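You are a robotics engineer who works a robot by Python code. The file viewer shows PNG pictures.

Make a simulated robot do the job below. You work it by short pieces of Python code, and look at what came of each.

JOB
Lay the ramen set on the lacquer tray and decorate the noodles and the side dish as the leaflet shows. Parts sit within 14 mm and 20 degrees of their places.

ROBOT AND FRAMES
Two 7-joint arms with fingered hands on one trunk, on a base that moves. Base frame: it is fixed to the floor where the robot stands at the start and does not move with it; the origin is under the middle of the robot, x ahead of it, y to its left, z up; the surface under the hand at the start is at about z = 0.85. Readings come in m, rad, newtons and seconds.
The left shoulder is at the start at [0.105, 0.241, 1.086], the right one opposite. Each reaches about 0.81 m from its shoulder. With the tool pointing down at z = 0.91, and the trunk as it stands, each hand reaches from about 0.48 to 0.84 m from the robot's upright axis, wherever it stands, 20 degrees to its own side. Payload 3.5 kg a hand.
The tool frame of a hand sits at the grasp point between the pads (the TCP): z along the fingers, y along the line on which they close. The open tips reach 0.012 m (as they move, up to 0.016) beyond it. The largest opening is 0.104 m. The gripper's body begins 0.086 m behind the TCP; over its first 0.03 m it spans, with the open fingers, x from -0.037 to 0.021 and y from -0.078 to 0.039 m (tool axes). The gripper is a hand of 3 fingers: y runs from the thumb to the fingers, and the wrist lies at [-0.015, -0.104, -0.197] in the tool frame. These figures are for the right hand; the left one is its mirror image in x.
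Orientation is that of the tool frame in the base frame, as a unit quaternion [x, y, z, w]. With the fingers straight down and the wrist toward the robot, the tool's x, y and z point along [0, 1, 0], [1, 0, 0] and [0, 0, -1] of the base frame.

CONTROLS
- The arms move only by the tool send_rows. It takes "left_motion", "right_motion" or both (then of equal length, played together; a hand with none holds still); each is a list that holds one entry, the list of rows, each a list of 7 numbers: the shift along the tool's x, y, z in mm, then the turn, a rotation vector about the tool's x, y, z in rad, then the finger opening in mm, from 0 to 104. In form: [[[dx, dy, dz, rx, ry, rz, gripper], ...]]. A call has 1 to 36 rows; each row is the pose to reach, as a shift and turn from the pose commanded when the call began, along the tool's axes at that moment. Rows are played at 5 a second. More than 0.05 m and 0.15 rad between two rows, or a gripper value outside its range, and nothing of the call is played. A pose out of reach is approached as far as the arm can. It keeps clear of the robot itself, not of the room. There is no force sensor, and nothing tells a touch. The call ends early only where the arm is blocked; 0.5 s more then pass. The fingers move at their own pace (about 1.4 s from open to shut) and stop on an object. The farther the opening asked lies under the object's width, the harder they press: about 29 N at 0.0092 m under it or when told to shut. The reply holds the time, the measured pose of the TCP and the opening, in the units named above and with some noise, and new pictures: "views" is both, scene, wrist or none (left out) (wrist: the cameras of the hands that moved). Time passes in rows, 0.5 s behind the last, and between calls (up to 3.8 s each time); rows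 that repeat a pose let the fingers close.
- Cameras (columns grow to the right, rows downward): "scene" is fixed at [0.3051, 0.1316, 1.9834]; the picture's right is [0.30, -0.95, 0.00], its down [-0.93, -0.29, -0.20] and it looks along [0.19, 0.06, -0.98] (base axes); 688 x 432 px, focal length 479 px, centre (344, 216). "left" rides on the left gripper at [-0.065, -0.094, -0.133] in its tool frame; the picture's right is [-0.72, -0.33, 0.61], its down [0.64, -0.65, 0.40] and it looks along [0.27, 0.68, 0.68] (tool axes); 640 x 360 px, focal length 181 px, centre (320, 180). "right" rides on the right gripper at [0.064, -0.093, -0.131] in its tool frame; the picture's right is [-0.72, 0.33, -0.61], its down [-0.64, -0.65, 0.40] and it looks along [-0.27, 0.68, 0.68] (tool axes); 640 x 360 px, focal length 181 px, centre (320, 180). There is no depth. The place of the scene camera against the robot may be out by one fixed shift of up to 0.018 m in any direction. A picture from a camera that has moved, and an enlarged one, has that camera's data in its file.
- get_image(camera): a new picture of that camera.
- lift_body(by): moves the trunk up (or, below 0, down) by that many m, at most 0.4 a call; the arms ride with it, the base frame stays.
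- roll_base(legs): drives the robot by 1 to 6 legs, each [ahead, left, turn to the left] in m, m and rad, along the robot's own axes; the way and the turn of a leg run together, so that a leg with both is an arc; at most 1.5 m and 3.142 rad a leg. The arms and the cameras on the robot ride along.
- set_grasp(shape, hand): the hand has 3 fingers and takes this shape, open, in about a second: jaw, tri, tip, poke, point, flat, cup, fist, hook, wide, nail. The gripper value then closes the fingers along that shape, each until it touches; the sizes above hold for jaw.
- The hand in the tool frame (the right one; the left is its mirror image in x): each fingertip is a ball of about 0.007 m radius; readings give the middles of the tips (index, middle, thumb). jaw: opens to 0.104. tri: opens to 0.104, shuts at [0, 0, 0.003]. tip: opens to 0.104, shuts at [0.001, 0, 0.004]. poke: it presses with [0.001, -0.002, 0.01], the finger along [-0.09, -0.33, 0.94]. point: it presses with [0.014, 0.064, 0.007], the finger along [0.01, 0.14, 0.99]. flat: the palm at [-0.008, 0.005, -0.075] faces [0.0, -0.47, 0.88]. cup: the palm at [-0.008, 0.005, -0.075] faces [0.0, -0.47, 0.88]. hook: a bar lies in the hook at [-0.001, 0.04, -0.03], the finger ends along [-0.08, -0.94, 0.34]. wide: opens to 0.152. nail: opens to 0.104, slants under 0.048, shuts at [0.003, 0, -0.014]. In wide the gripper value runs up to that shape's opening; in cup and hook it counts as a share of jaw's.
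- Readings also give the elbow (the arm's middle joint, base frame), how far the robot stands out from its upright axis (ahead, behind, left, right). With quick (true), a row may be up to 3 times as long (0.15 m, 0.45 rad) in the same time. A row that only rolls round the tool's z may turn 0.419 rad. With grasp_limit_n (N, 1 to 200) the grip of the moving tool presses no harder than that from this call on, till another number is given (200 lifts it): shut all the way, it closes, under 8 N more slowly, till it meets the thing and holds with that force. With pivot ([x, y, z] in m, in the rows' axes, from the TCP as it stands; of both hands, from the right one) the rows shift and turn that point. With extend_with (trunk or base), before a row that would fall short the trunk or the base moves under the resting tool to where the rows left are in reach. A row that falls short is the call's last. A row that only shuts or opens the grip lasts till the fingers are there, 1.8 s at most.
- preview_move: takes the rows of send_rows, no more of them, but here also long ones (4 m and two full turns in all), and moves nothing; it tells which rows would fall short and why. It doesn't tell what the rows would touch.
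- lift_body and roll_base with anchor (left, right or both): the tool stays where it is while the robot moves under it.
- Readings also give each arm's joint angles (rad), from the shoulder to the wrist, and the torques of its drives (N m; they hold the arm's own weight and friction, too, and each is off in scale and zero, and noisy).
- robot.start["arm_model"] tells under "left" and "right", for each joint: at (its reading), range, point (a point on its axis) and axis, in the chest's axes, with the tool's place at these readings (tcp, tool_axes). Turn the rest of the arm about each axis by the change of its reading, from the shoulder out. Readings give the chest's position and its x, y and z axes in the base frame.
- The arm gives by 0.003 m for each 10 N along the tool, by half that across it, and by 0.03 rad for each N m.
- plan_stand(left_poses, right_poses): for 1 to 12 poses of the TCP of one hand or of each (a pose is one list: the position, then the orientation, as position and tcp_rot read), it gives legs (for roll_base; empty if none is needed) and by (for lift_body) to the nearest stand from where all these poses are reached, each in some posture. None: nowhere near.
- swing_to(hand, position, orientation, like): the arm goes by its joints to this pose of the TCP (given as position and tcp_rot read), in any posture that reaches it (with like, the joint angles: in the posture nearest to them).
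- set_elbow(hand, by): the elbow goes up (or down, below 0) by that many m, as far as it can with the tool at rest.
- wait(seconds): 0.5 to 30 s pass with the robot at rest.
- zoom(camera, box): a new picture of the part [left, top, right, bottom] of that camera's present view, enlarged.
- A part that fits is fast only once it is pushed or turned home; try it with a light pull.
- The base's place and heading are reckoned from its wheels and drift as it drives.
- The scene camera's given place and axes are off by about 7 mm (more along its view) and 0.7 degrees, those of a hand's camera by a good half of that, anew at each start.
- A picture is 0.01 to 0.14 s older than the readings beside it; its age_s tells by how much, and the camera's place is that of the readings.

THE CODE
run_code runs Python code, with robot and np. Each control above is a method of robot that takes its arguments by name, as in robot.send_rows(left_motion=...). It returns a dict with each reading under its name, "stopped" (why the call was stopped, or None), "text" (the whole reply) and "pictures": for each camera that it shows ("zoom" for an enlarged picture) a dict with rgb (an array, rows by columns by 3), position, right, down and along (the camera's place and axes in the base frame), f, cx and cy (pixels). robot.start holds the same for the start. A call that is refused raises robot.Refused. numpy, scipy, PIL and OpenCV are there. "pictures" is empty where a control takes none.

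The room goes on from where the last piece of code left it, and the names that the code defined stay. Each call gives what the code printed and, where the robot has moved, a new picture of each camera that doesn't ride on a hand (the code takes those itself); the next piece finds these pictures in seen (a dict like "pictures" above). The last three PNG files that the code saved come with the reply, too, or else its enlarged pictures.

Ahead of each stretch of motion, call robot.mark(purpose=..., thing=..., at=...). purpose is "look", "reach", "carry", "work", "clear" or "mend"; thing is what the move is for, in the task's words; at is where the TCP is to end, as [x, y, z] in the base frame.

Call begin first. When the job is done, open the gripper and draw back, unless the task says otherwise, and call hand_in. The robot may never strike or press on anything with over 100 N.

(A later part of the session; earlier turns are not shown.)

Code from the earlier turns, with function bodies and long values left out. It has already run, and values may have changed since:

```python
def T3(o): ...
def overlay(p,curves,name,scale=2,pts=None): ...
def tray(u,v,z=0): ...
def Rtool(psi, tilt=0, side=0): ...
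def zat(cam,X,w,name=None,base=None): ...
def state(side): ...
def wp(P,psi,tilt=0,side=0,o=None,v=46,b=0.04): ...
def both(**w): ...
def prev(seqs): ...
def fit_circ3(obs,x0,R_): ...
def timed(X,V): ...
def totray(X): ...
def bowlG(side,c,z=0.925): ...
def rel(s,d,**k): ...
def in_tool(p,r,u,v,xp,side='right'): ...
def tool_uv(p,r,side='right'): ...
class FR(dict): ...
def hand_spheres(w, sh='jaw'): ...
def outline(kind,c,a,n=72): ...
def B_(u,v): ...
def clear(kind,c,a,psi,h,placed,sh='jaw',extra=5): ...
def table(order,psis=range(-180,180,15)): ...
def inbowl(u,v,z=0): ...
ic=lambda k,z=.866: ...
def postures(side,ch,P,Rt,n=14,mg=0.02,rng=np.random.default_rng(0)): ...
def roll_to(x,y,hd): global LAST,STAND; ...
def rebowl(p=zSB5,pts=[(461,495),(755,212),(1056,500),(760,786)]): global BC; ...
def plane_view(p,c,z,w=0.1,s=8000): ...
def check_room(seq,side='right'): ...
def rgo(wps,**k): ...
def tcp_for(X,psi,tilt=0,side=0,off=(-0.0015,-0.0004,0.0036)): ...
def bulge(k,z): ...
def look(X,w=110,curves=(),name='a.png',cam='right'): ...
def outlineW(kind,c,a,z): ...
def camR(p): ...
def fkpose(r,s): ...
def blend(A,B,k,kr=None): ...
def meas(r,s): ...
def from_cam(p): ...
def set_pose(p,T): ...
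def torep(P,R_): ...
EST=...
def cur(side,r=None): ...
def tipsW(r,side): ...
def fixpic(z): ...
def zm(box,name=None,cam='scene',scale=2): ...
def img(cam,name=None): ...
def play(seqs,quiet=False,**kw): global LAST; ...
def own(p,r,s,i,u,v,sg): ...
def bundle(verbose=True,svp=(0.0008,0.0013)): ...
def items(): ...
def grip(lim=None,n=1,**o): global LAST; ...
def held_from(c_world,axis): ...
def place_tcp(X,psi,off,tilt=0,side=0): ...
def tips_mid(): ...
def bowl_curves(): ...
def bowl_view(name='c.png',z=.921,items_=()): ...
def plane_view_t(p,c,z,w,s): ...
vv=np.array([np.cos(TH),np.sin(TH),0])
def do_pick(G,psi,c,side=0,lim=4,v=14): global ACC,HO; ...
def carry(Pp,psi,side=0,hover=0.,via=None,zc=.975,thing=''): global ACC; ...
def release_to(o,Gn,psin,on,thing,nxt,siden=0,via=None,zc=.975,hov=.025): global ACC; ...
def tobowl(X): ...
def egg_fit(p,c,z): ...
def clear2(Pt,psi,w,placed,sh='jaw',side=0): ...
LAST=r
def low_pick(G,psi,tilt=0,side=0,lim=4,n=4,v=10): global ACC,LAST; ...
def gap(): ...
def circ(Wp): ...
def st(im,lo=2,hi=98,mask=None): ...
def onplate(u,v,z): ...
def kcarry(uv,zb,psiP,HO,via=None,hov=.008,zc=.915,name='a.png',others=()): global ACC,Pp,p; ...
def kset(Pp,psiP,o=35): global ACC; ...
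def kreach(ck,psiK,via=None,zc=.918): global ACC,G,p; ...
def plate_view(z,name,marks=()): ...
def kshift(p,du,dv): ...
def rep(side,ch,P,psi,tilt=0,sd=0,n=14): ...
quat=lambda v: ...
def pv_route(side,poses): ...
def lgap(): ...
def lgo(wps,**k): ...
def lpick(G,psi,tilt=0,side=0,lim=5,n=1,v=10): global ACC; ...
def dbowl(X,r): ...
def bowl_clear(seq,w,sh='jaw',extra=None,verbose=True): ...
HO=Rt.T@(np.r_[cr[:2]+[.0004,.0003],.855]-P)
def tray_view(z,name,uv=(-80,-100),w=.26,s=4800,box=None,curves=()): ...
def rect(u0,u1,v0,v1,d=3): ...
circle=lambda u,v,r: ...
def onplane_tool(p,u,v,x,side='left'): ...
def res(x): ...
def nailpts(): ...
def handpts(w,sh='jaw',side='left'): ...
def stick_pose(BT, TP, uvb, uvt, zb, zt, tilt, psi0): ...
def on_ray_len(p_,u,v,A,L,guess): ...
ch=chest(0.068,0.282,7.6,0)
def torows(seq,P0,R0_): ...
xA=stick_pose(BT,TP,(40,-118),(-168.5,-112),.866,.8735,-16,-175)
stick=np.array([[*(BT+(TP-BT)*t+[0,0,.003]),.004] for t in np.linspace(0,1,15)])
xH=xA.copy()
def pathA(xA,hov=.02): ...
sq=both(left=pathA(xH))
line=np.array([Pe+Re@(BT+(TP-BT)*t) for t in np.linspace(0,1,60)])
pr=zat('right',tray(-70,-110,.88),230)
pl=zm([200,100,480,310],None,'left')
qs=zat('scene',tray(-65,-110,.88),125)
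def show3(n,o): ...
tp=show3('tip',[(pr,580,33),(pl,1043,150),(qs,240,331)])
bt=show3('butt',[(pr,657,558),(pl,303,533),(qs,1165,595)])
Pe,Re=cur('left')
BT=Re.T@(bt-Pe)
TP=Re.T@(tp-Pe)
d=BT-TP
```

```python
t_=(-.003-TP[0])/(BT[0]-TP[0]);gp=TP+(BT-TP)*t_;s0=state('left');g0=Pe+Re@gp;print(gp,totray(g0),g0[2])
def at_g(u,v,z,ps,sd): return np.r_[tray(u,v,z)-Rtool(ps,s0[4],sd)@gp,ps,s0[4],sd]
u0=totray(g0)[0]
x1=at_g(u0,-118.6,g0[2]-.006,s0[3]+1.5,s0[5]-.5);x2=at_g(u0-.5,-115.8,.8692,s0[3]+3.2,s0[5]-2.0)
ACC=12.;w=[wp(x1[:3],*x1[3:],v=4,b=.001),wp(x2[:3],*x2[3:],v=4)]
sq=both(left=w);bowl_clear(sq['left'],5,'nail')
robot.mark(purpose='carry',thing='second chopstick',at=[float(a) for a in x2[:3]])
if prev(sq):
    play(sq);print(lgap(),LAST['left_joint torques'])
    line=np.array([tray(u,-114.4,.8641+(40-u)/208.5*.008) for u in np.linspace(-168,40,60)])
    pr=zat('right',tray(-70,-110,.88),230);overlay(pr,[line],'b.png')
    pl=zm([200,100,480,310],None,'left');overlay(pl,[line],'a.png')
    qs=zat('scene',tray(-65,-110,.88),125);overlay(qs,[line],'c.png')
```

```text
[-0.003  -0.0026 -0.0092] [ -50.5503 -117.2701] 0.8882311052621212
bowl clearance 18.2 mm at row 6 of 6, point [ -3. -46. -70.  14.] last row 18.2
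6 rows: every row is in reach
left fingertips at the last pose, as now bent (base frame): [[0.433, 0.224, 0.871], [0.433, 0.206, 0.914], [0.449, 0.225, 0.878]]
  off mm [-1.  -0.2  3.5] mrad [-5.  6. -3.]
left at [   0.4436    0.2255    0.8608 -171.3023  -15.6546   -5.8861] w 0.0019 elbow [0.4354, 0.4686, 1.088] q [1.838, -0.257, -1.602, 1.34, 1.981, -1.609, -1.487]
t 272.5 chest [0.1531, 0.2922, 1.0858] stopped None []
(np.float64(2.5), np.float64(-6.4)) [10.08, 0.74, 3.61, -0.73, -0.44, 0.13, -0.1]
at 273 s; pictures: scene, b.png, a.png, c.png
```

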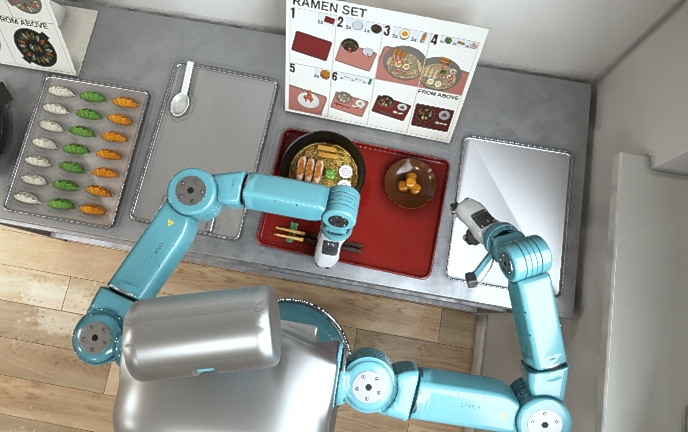

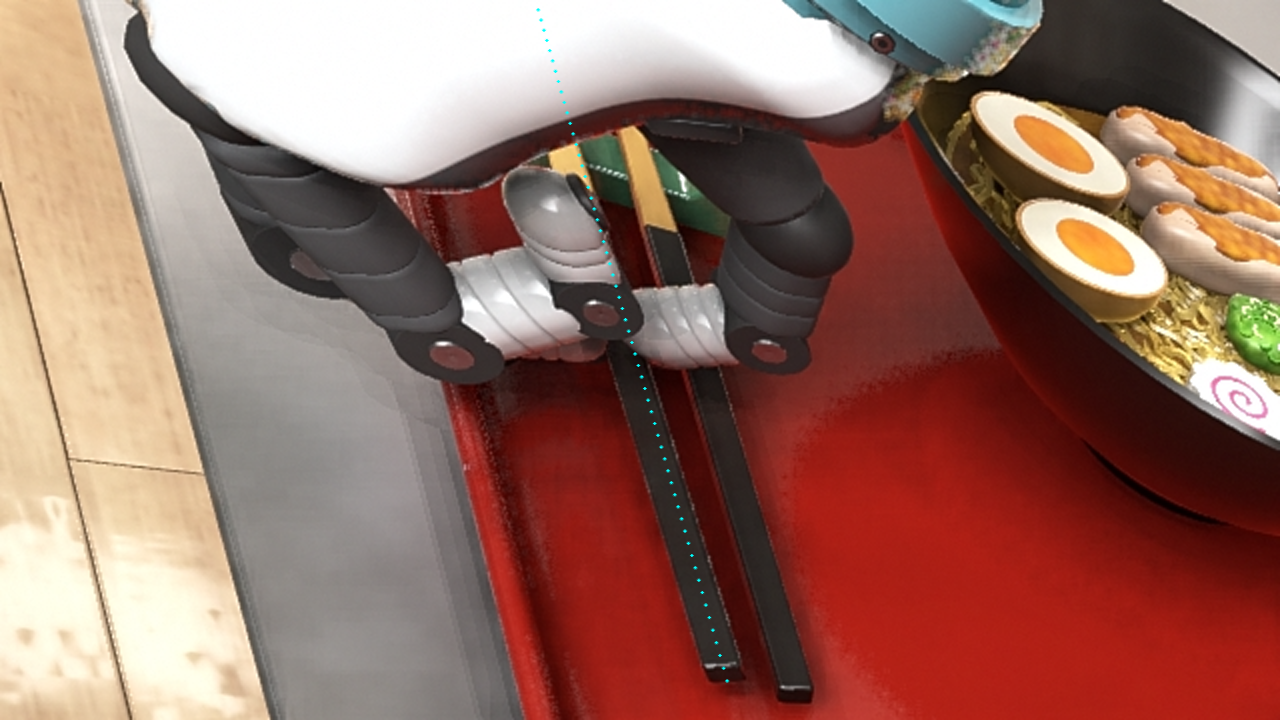

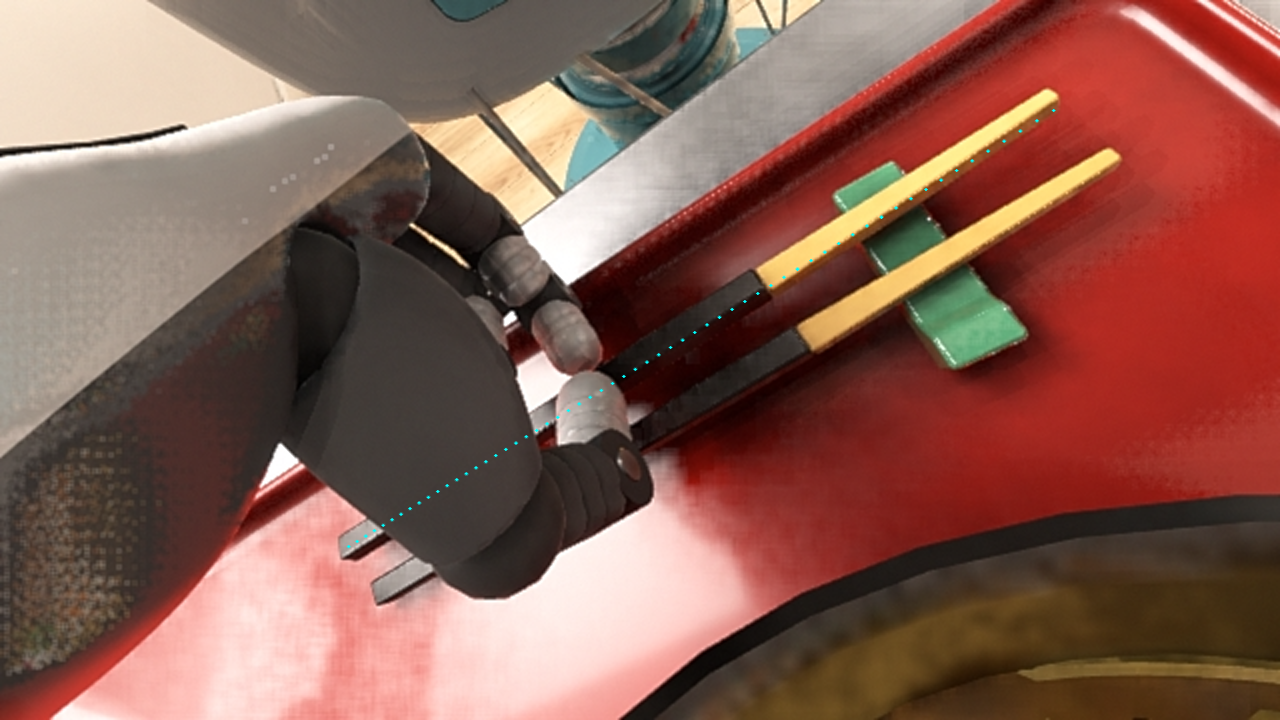

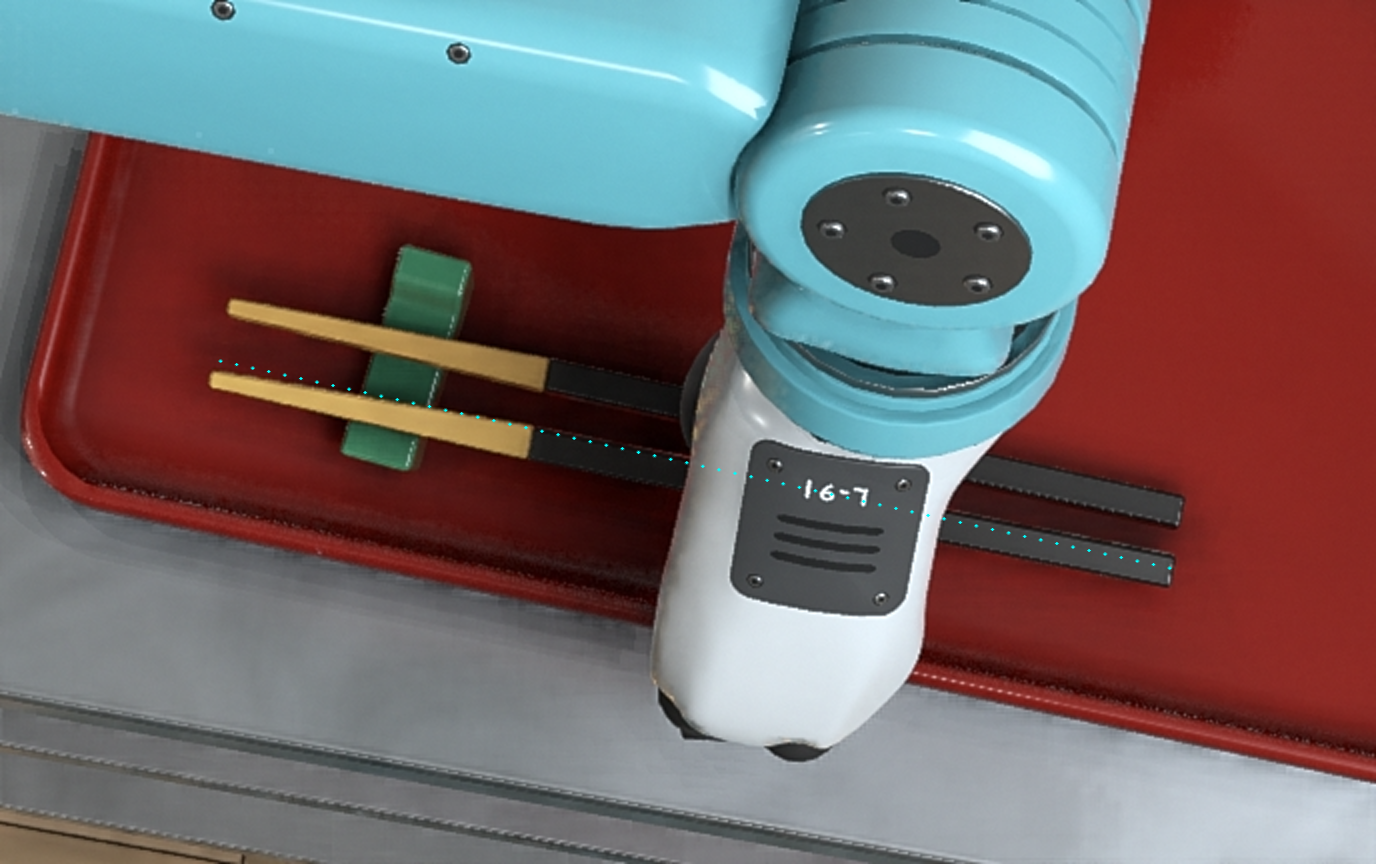

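```python
tp=show3('tip',[(pl,1052,92),(qs,210,379)]);md=show3('mid',[(pl,759,277),(qs,531,441)]);bt=show3('butt',[(pr,722,665),(pl,340,544),(qs,1171,571)])
show3('B tip',[(pl,1115,152),(qs,229,305)]);show3('B mid',[(pr,660,230),(pl,801,333),(qs,546,375)]);show3('B butt',[(pr,795,687),(qs,1181,511)])
z1=zat('left',tray(-130,-110,.868),70,'a.png');z2=zat('right',tray(-60,-120,.87),110,'b.png');z3=zat('scene',tray(-130,-110,.868),36,'c.png')
```

```text
tip [-169.8 -118.3] 0.8722 [0.6 0.6]
mid [ -99.5 -117.2] 0.8707 [0.3 0.3]
butt [  39.6 -115.3] 0.8684 [0.6 0.5 0.9]
B tip [-170.  -101.5] 0.8705 [0.7 0.7]
B mid [-100.1 -101.9] 0.8691 [0.3 0.7 0.8]
B butt [  39.9 -101.6] 0.8629 [0. 0.]
at 273 s; pictures: a.png, b.png, c.png
```

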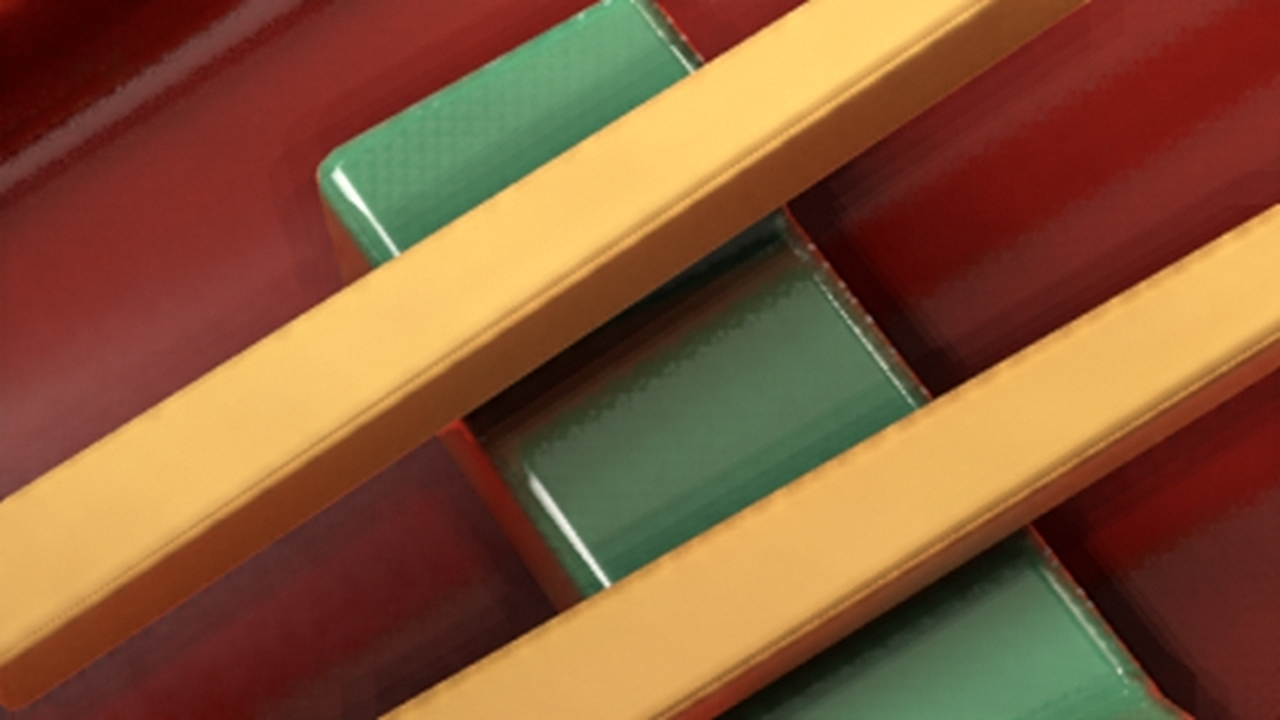

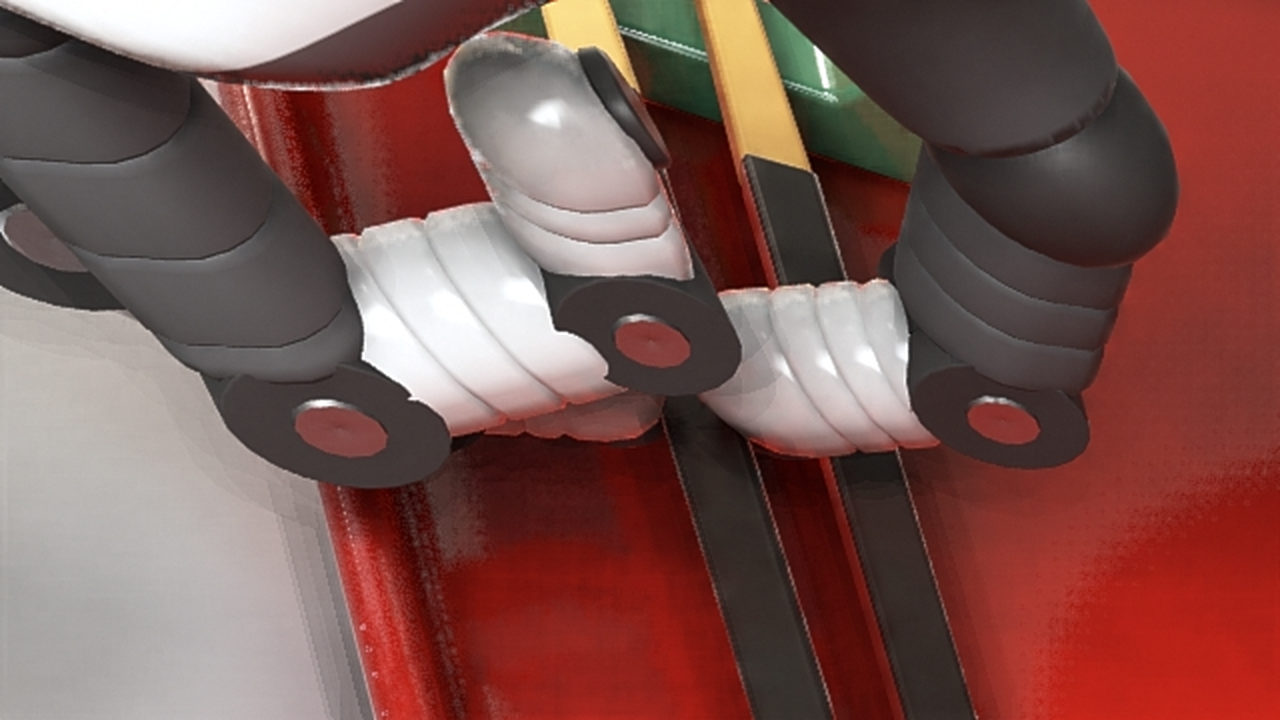

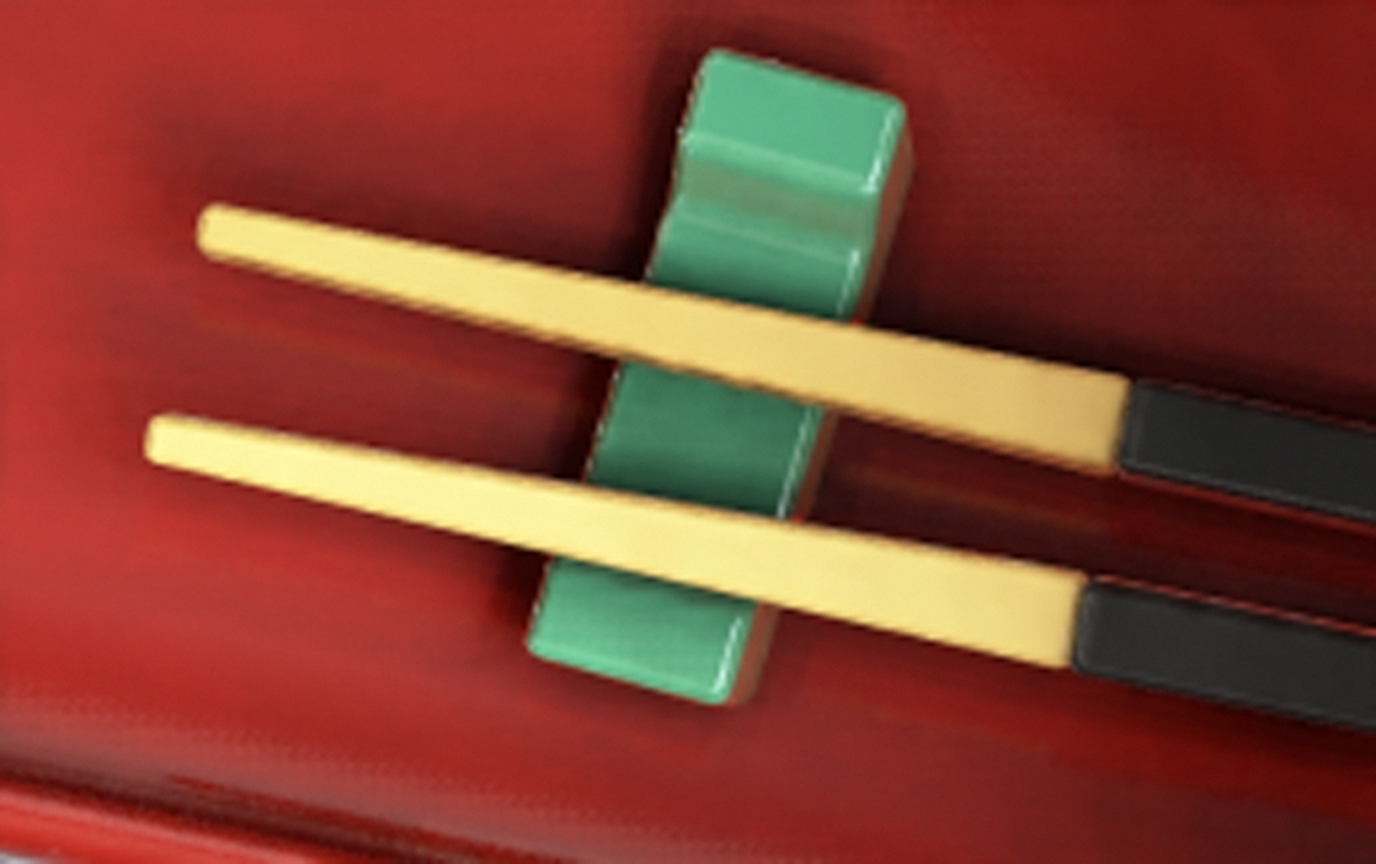

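```python
EST['left']=torep(x2[:3],Rtool(*x2[3:]))
x3=at_g(u0-.5,-114.6,.8692+.0052,x2[3]-3.5,x2[5]-.5)
rows=[(x2+np.r_[0,0,.005,0,0,0],0.)]+[((x2+np.r_[0,0,.0052,0,0,0])*(1-t)+x3*t,0.) for t in (.3,.7,1.)]
if prev({'left':rows}):
    play({'left':rows});print(lgap(),LAST['left_joint torques'])
    pr=zat('right',tray(-70,-110,.88),230);overlay(pr,[line],'b.png')
    pl=zm([200,100,480,310],None,'left');overlay(pl,[line],'a.png')
    qs=zat('scene',tray(-65,-110,.88),125);overlay(qs,[line],'c.png')
```

```text
4 rows: every row is in reach
left fingertips at the last pose, as now bent (base frame): [[0.434, 0.224, 0.877], [0.433, 0.206, 0.919], [0.45, 0.224, 0.883]]
  off mm [ 0.9 -0.5  0.9] mrad [3. 0. 5.]
left at [   0.4454    0.2255    0.8649 -174.6562  -15.8101   -6.5475] w 0.0013 elbow [0.4345, 0.4642, 1.0902] q [1.845, -0.276, -1.602, 1.319, 1.977, -1.642, -1.529]
t 273.6 chest [0.1533, 0.2921, 1.0858] stopped None []
(np.float64(2.5), np.float64(-6.4)) [12.17, 0.21, 5.15, -0.64, 0.32, -0.19, -0.04]
at 274 s; pictures: scene, b.png, a.png, c.png
```

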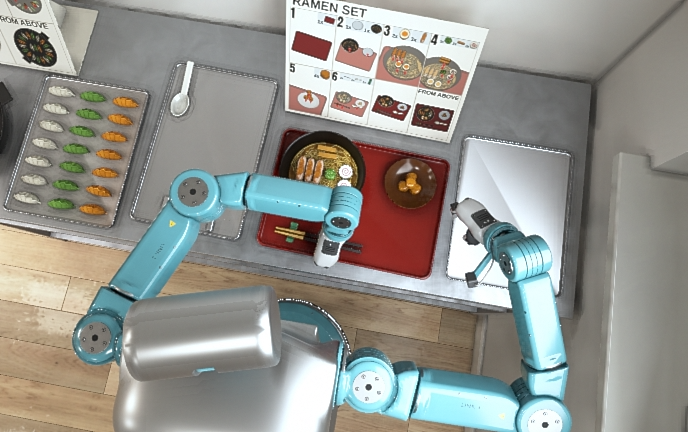

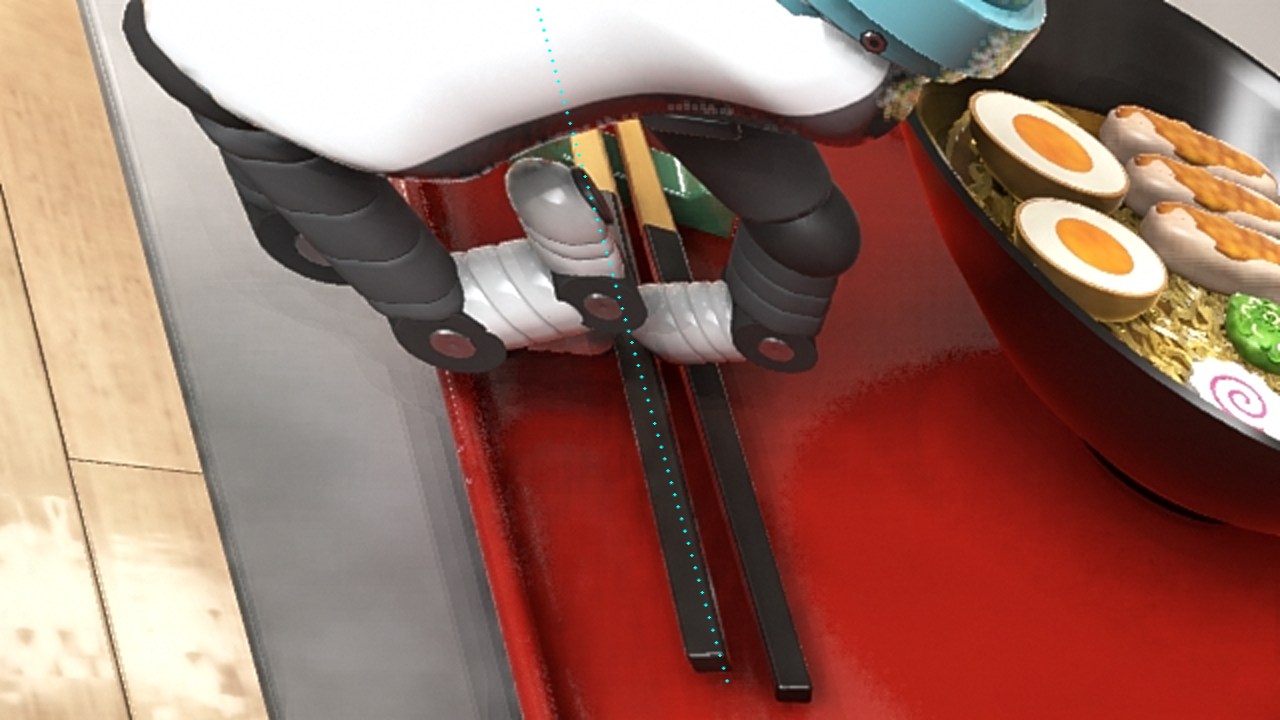

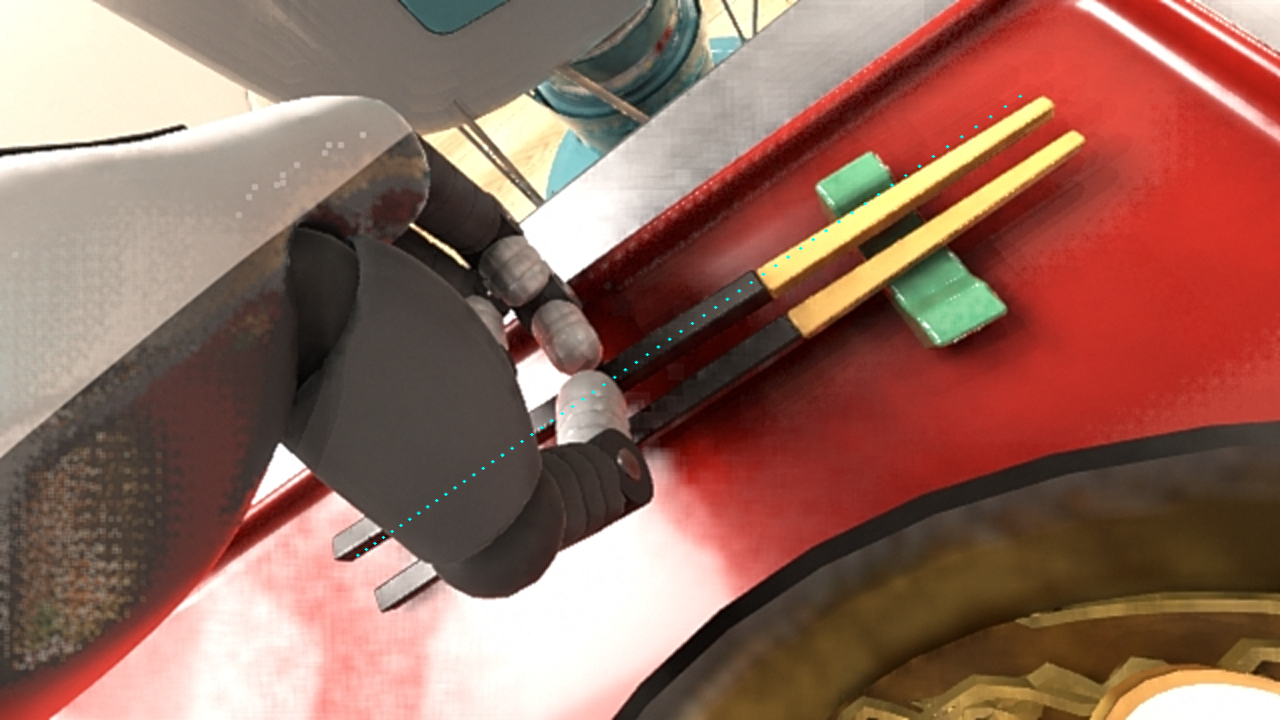

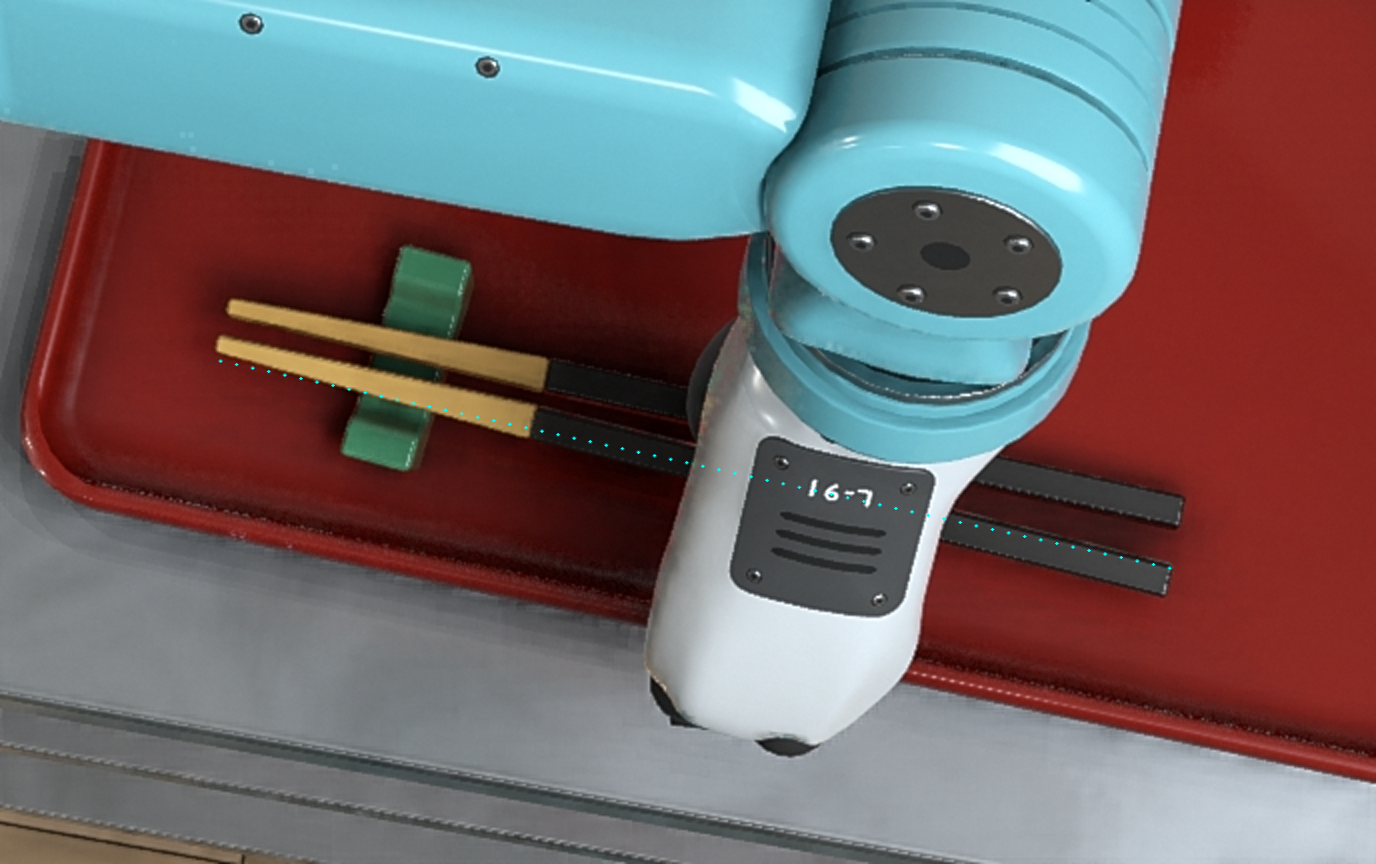

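```python
s0=state('left');robot.mark(purpose='clear',thing='second chopstick',at=[float(a) for a in s0[:3]+[-.005,0.02,.03]]);grip(left=14)
pr=zat('right',tray(-70,-110,.88),230);overlay(pr,[line],'b.png')
pl=zm([200,100,480,310],None,'left');overlay(pl,[line],'a.png')
qs=zat('scene',tray(-65,-110,.88),125);overlay(qs,[line],'c.png')
```

```text
left w 0.0142 tips [[-0.0031, 0.0139, -0.0144], [0.009, -0.0045, -0.0478], [-0.0027, -0.0149, -0.0154]] off [ 0.5 -0.3  0.9] t 274.9
at 275 s; pictures: scene, b.png, a.png, c.png
```

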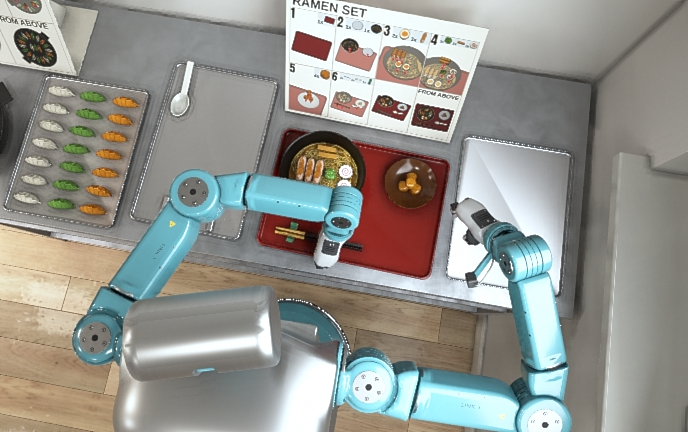

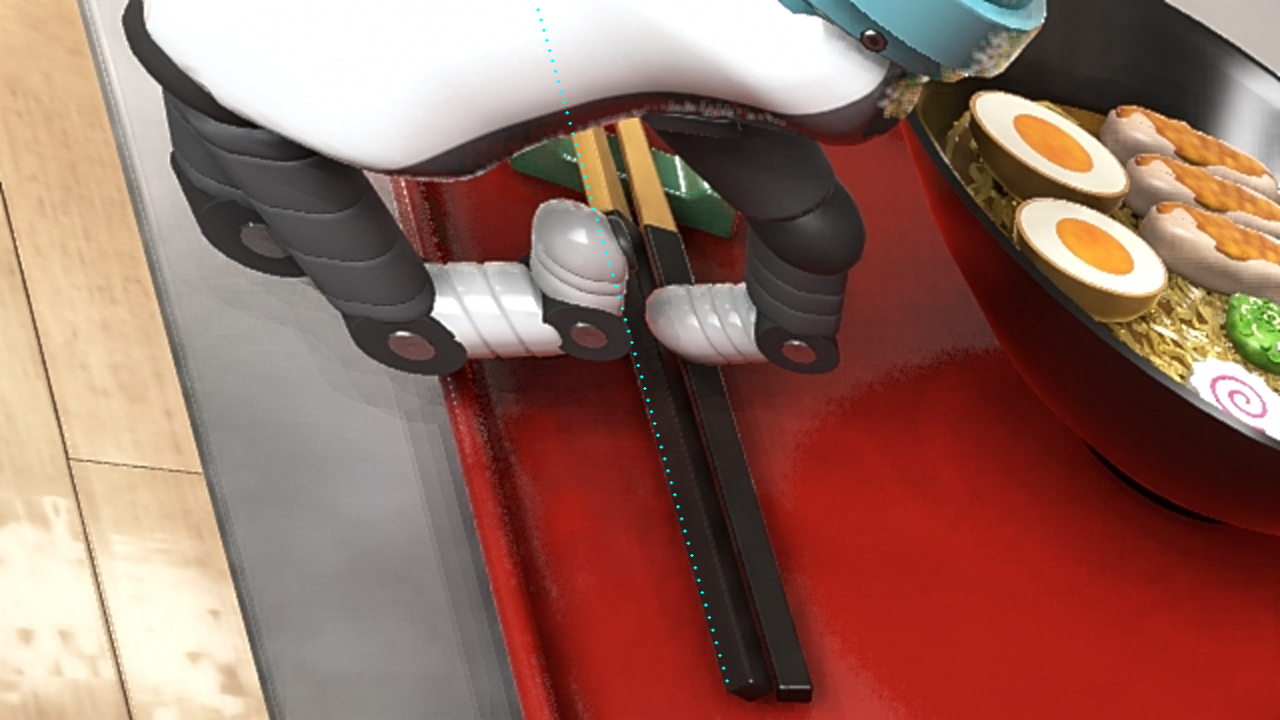

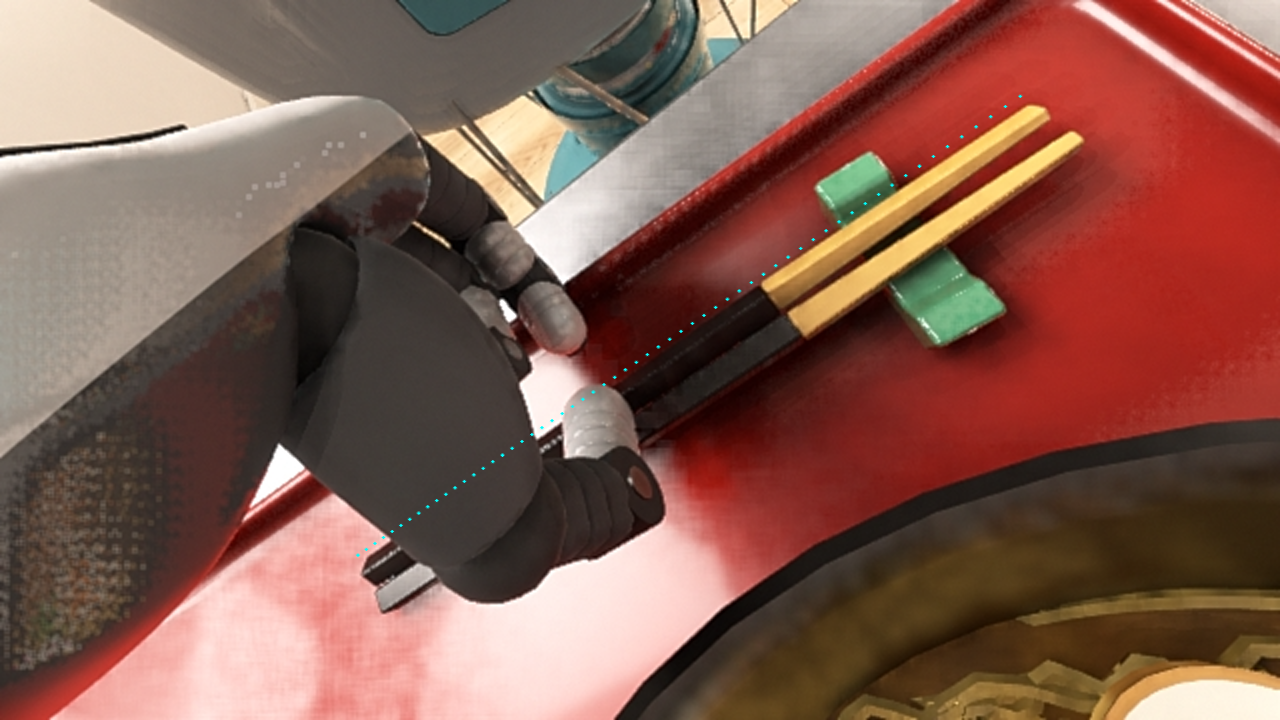

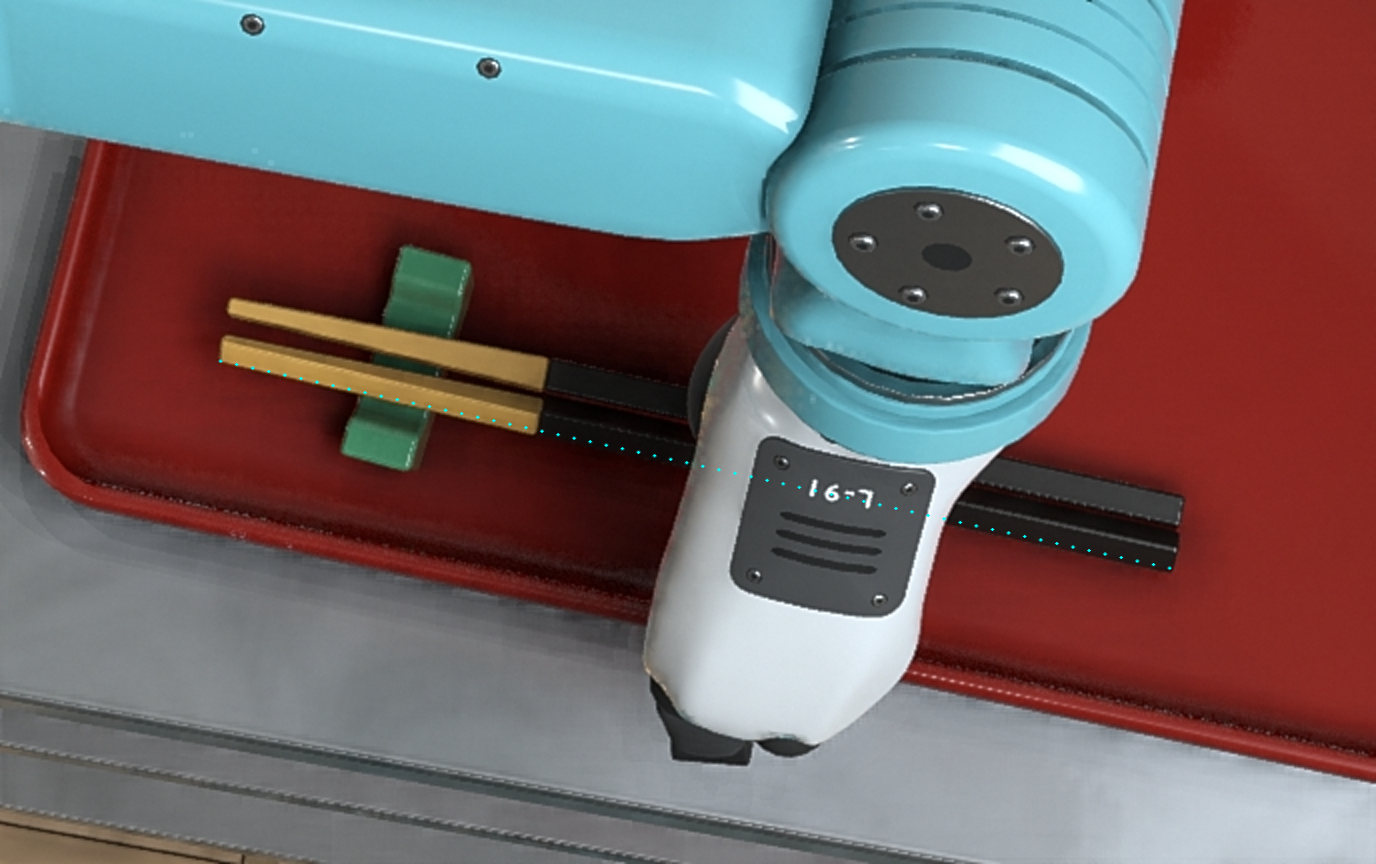

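```python
z1=zat('right',tray(36,-107,.862),50,'a.png');z2=zat('left',tray(-150,-107,.87),90,'b.png');z3=zat('scene',tray(25,-107,.865),36,'c.png')
```

```text
at 275 s; pictures: a.png, b.png, c.png
```

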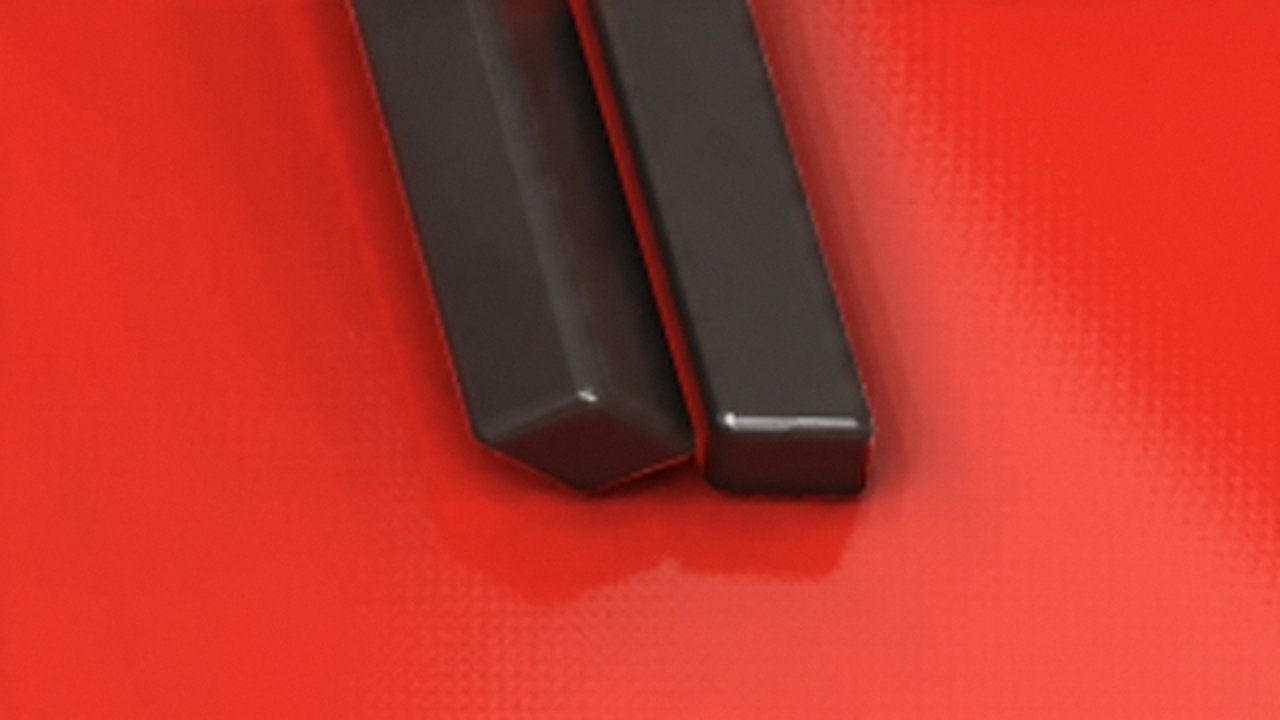

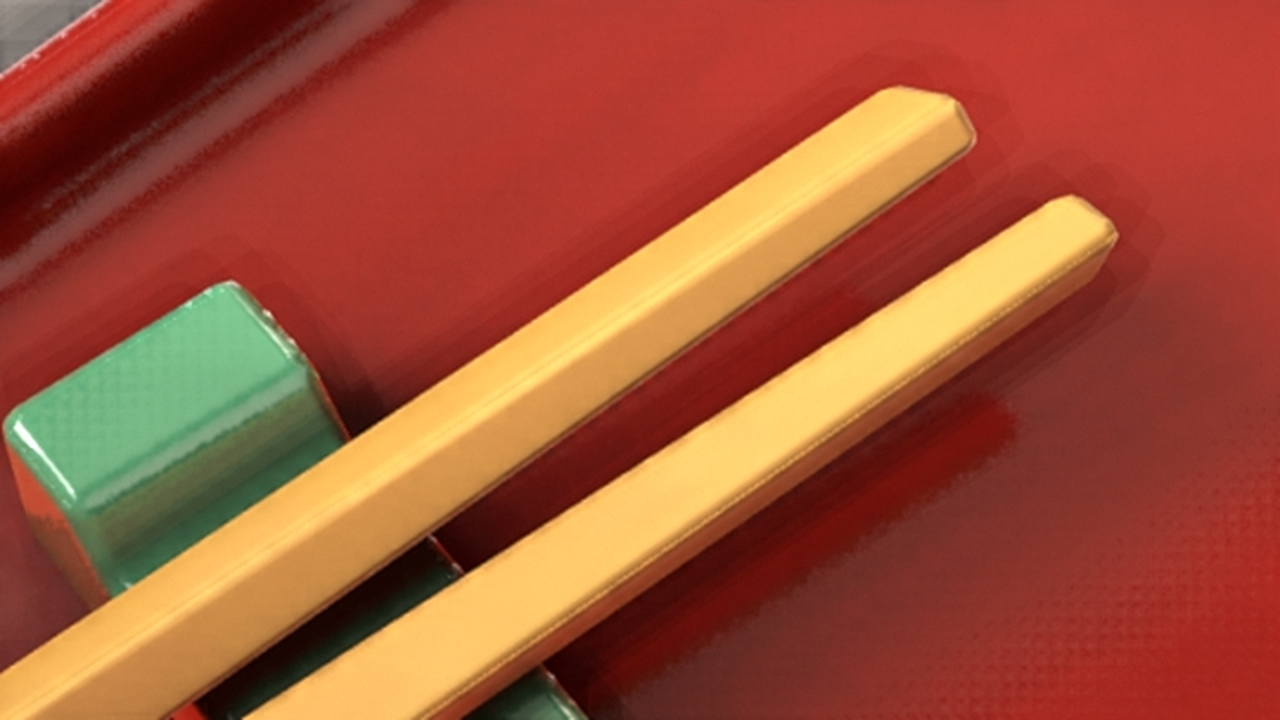

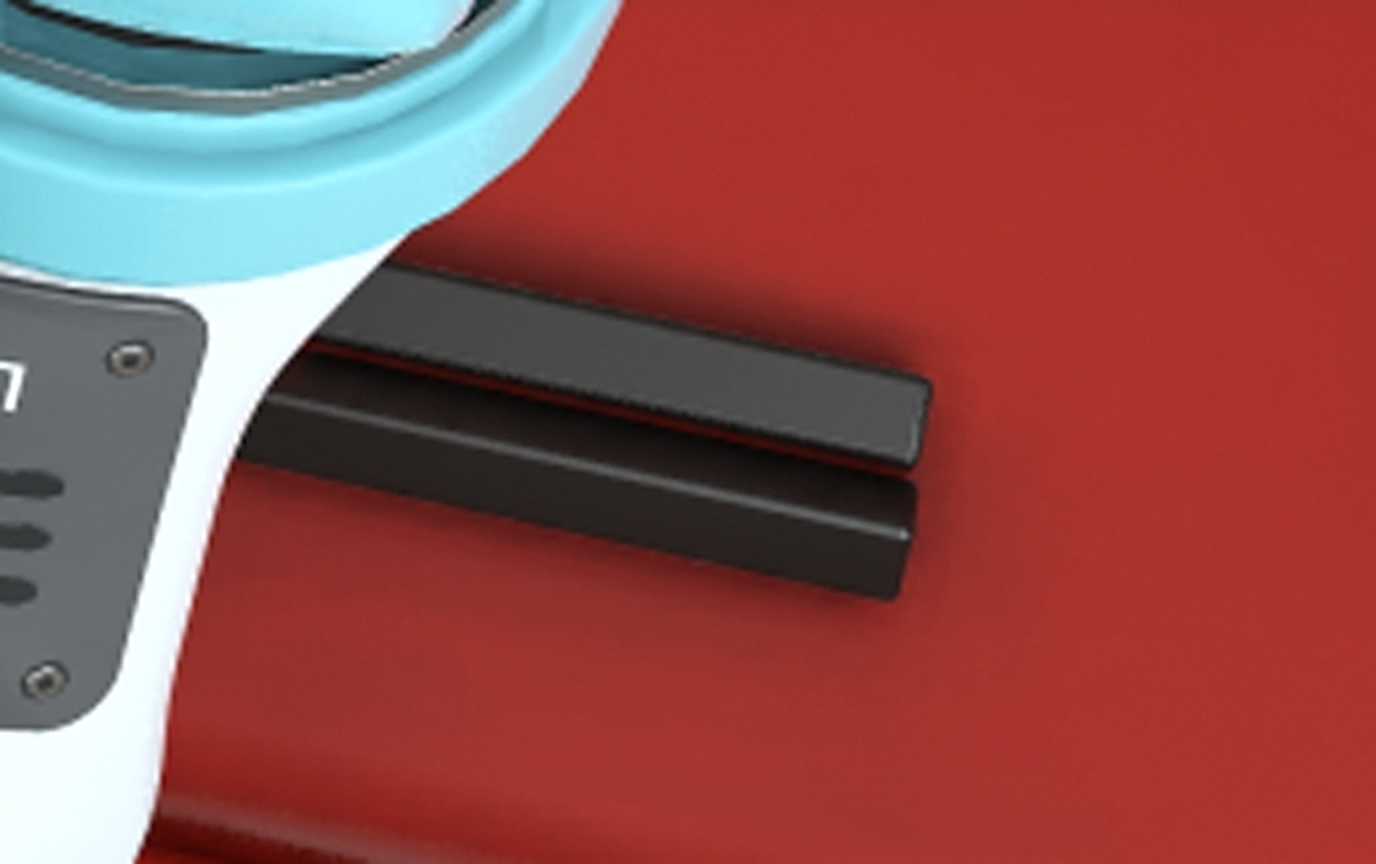

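```python
print(state('left').round(4), tipsW(LAST,'left').round(4), [totray(t) for t in tipsW(LAST,'left')])
pl=img('left','a.png')
p=zat('right',tray(-50,-108,0.862),200,'b.png')
q=tray_view(0.865,'c.png',uv=(-60,-100),w=.28,s=4400)
print(HO if 'HO' in globals() else None)
```

```text
[   0.4454    0.2255    0.8648 -174.6307  -15.7923   -6.6047] [[0.428  0.2253 0.8751]
 [0.4385 0.2104 0.9107]
 [0.4553 0.2274 0.8839]] [array([ -50.1297, -131.582 ]), array([ -34.3612, -122.3665]), array([ -49.8965, -104.1231])]
[-0.0004  0.0001  0.0116]
at 275 s; pictures: a.png, b.png, c.png
```

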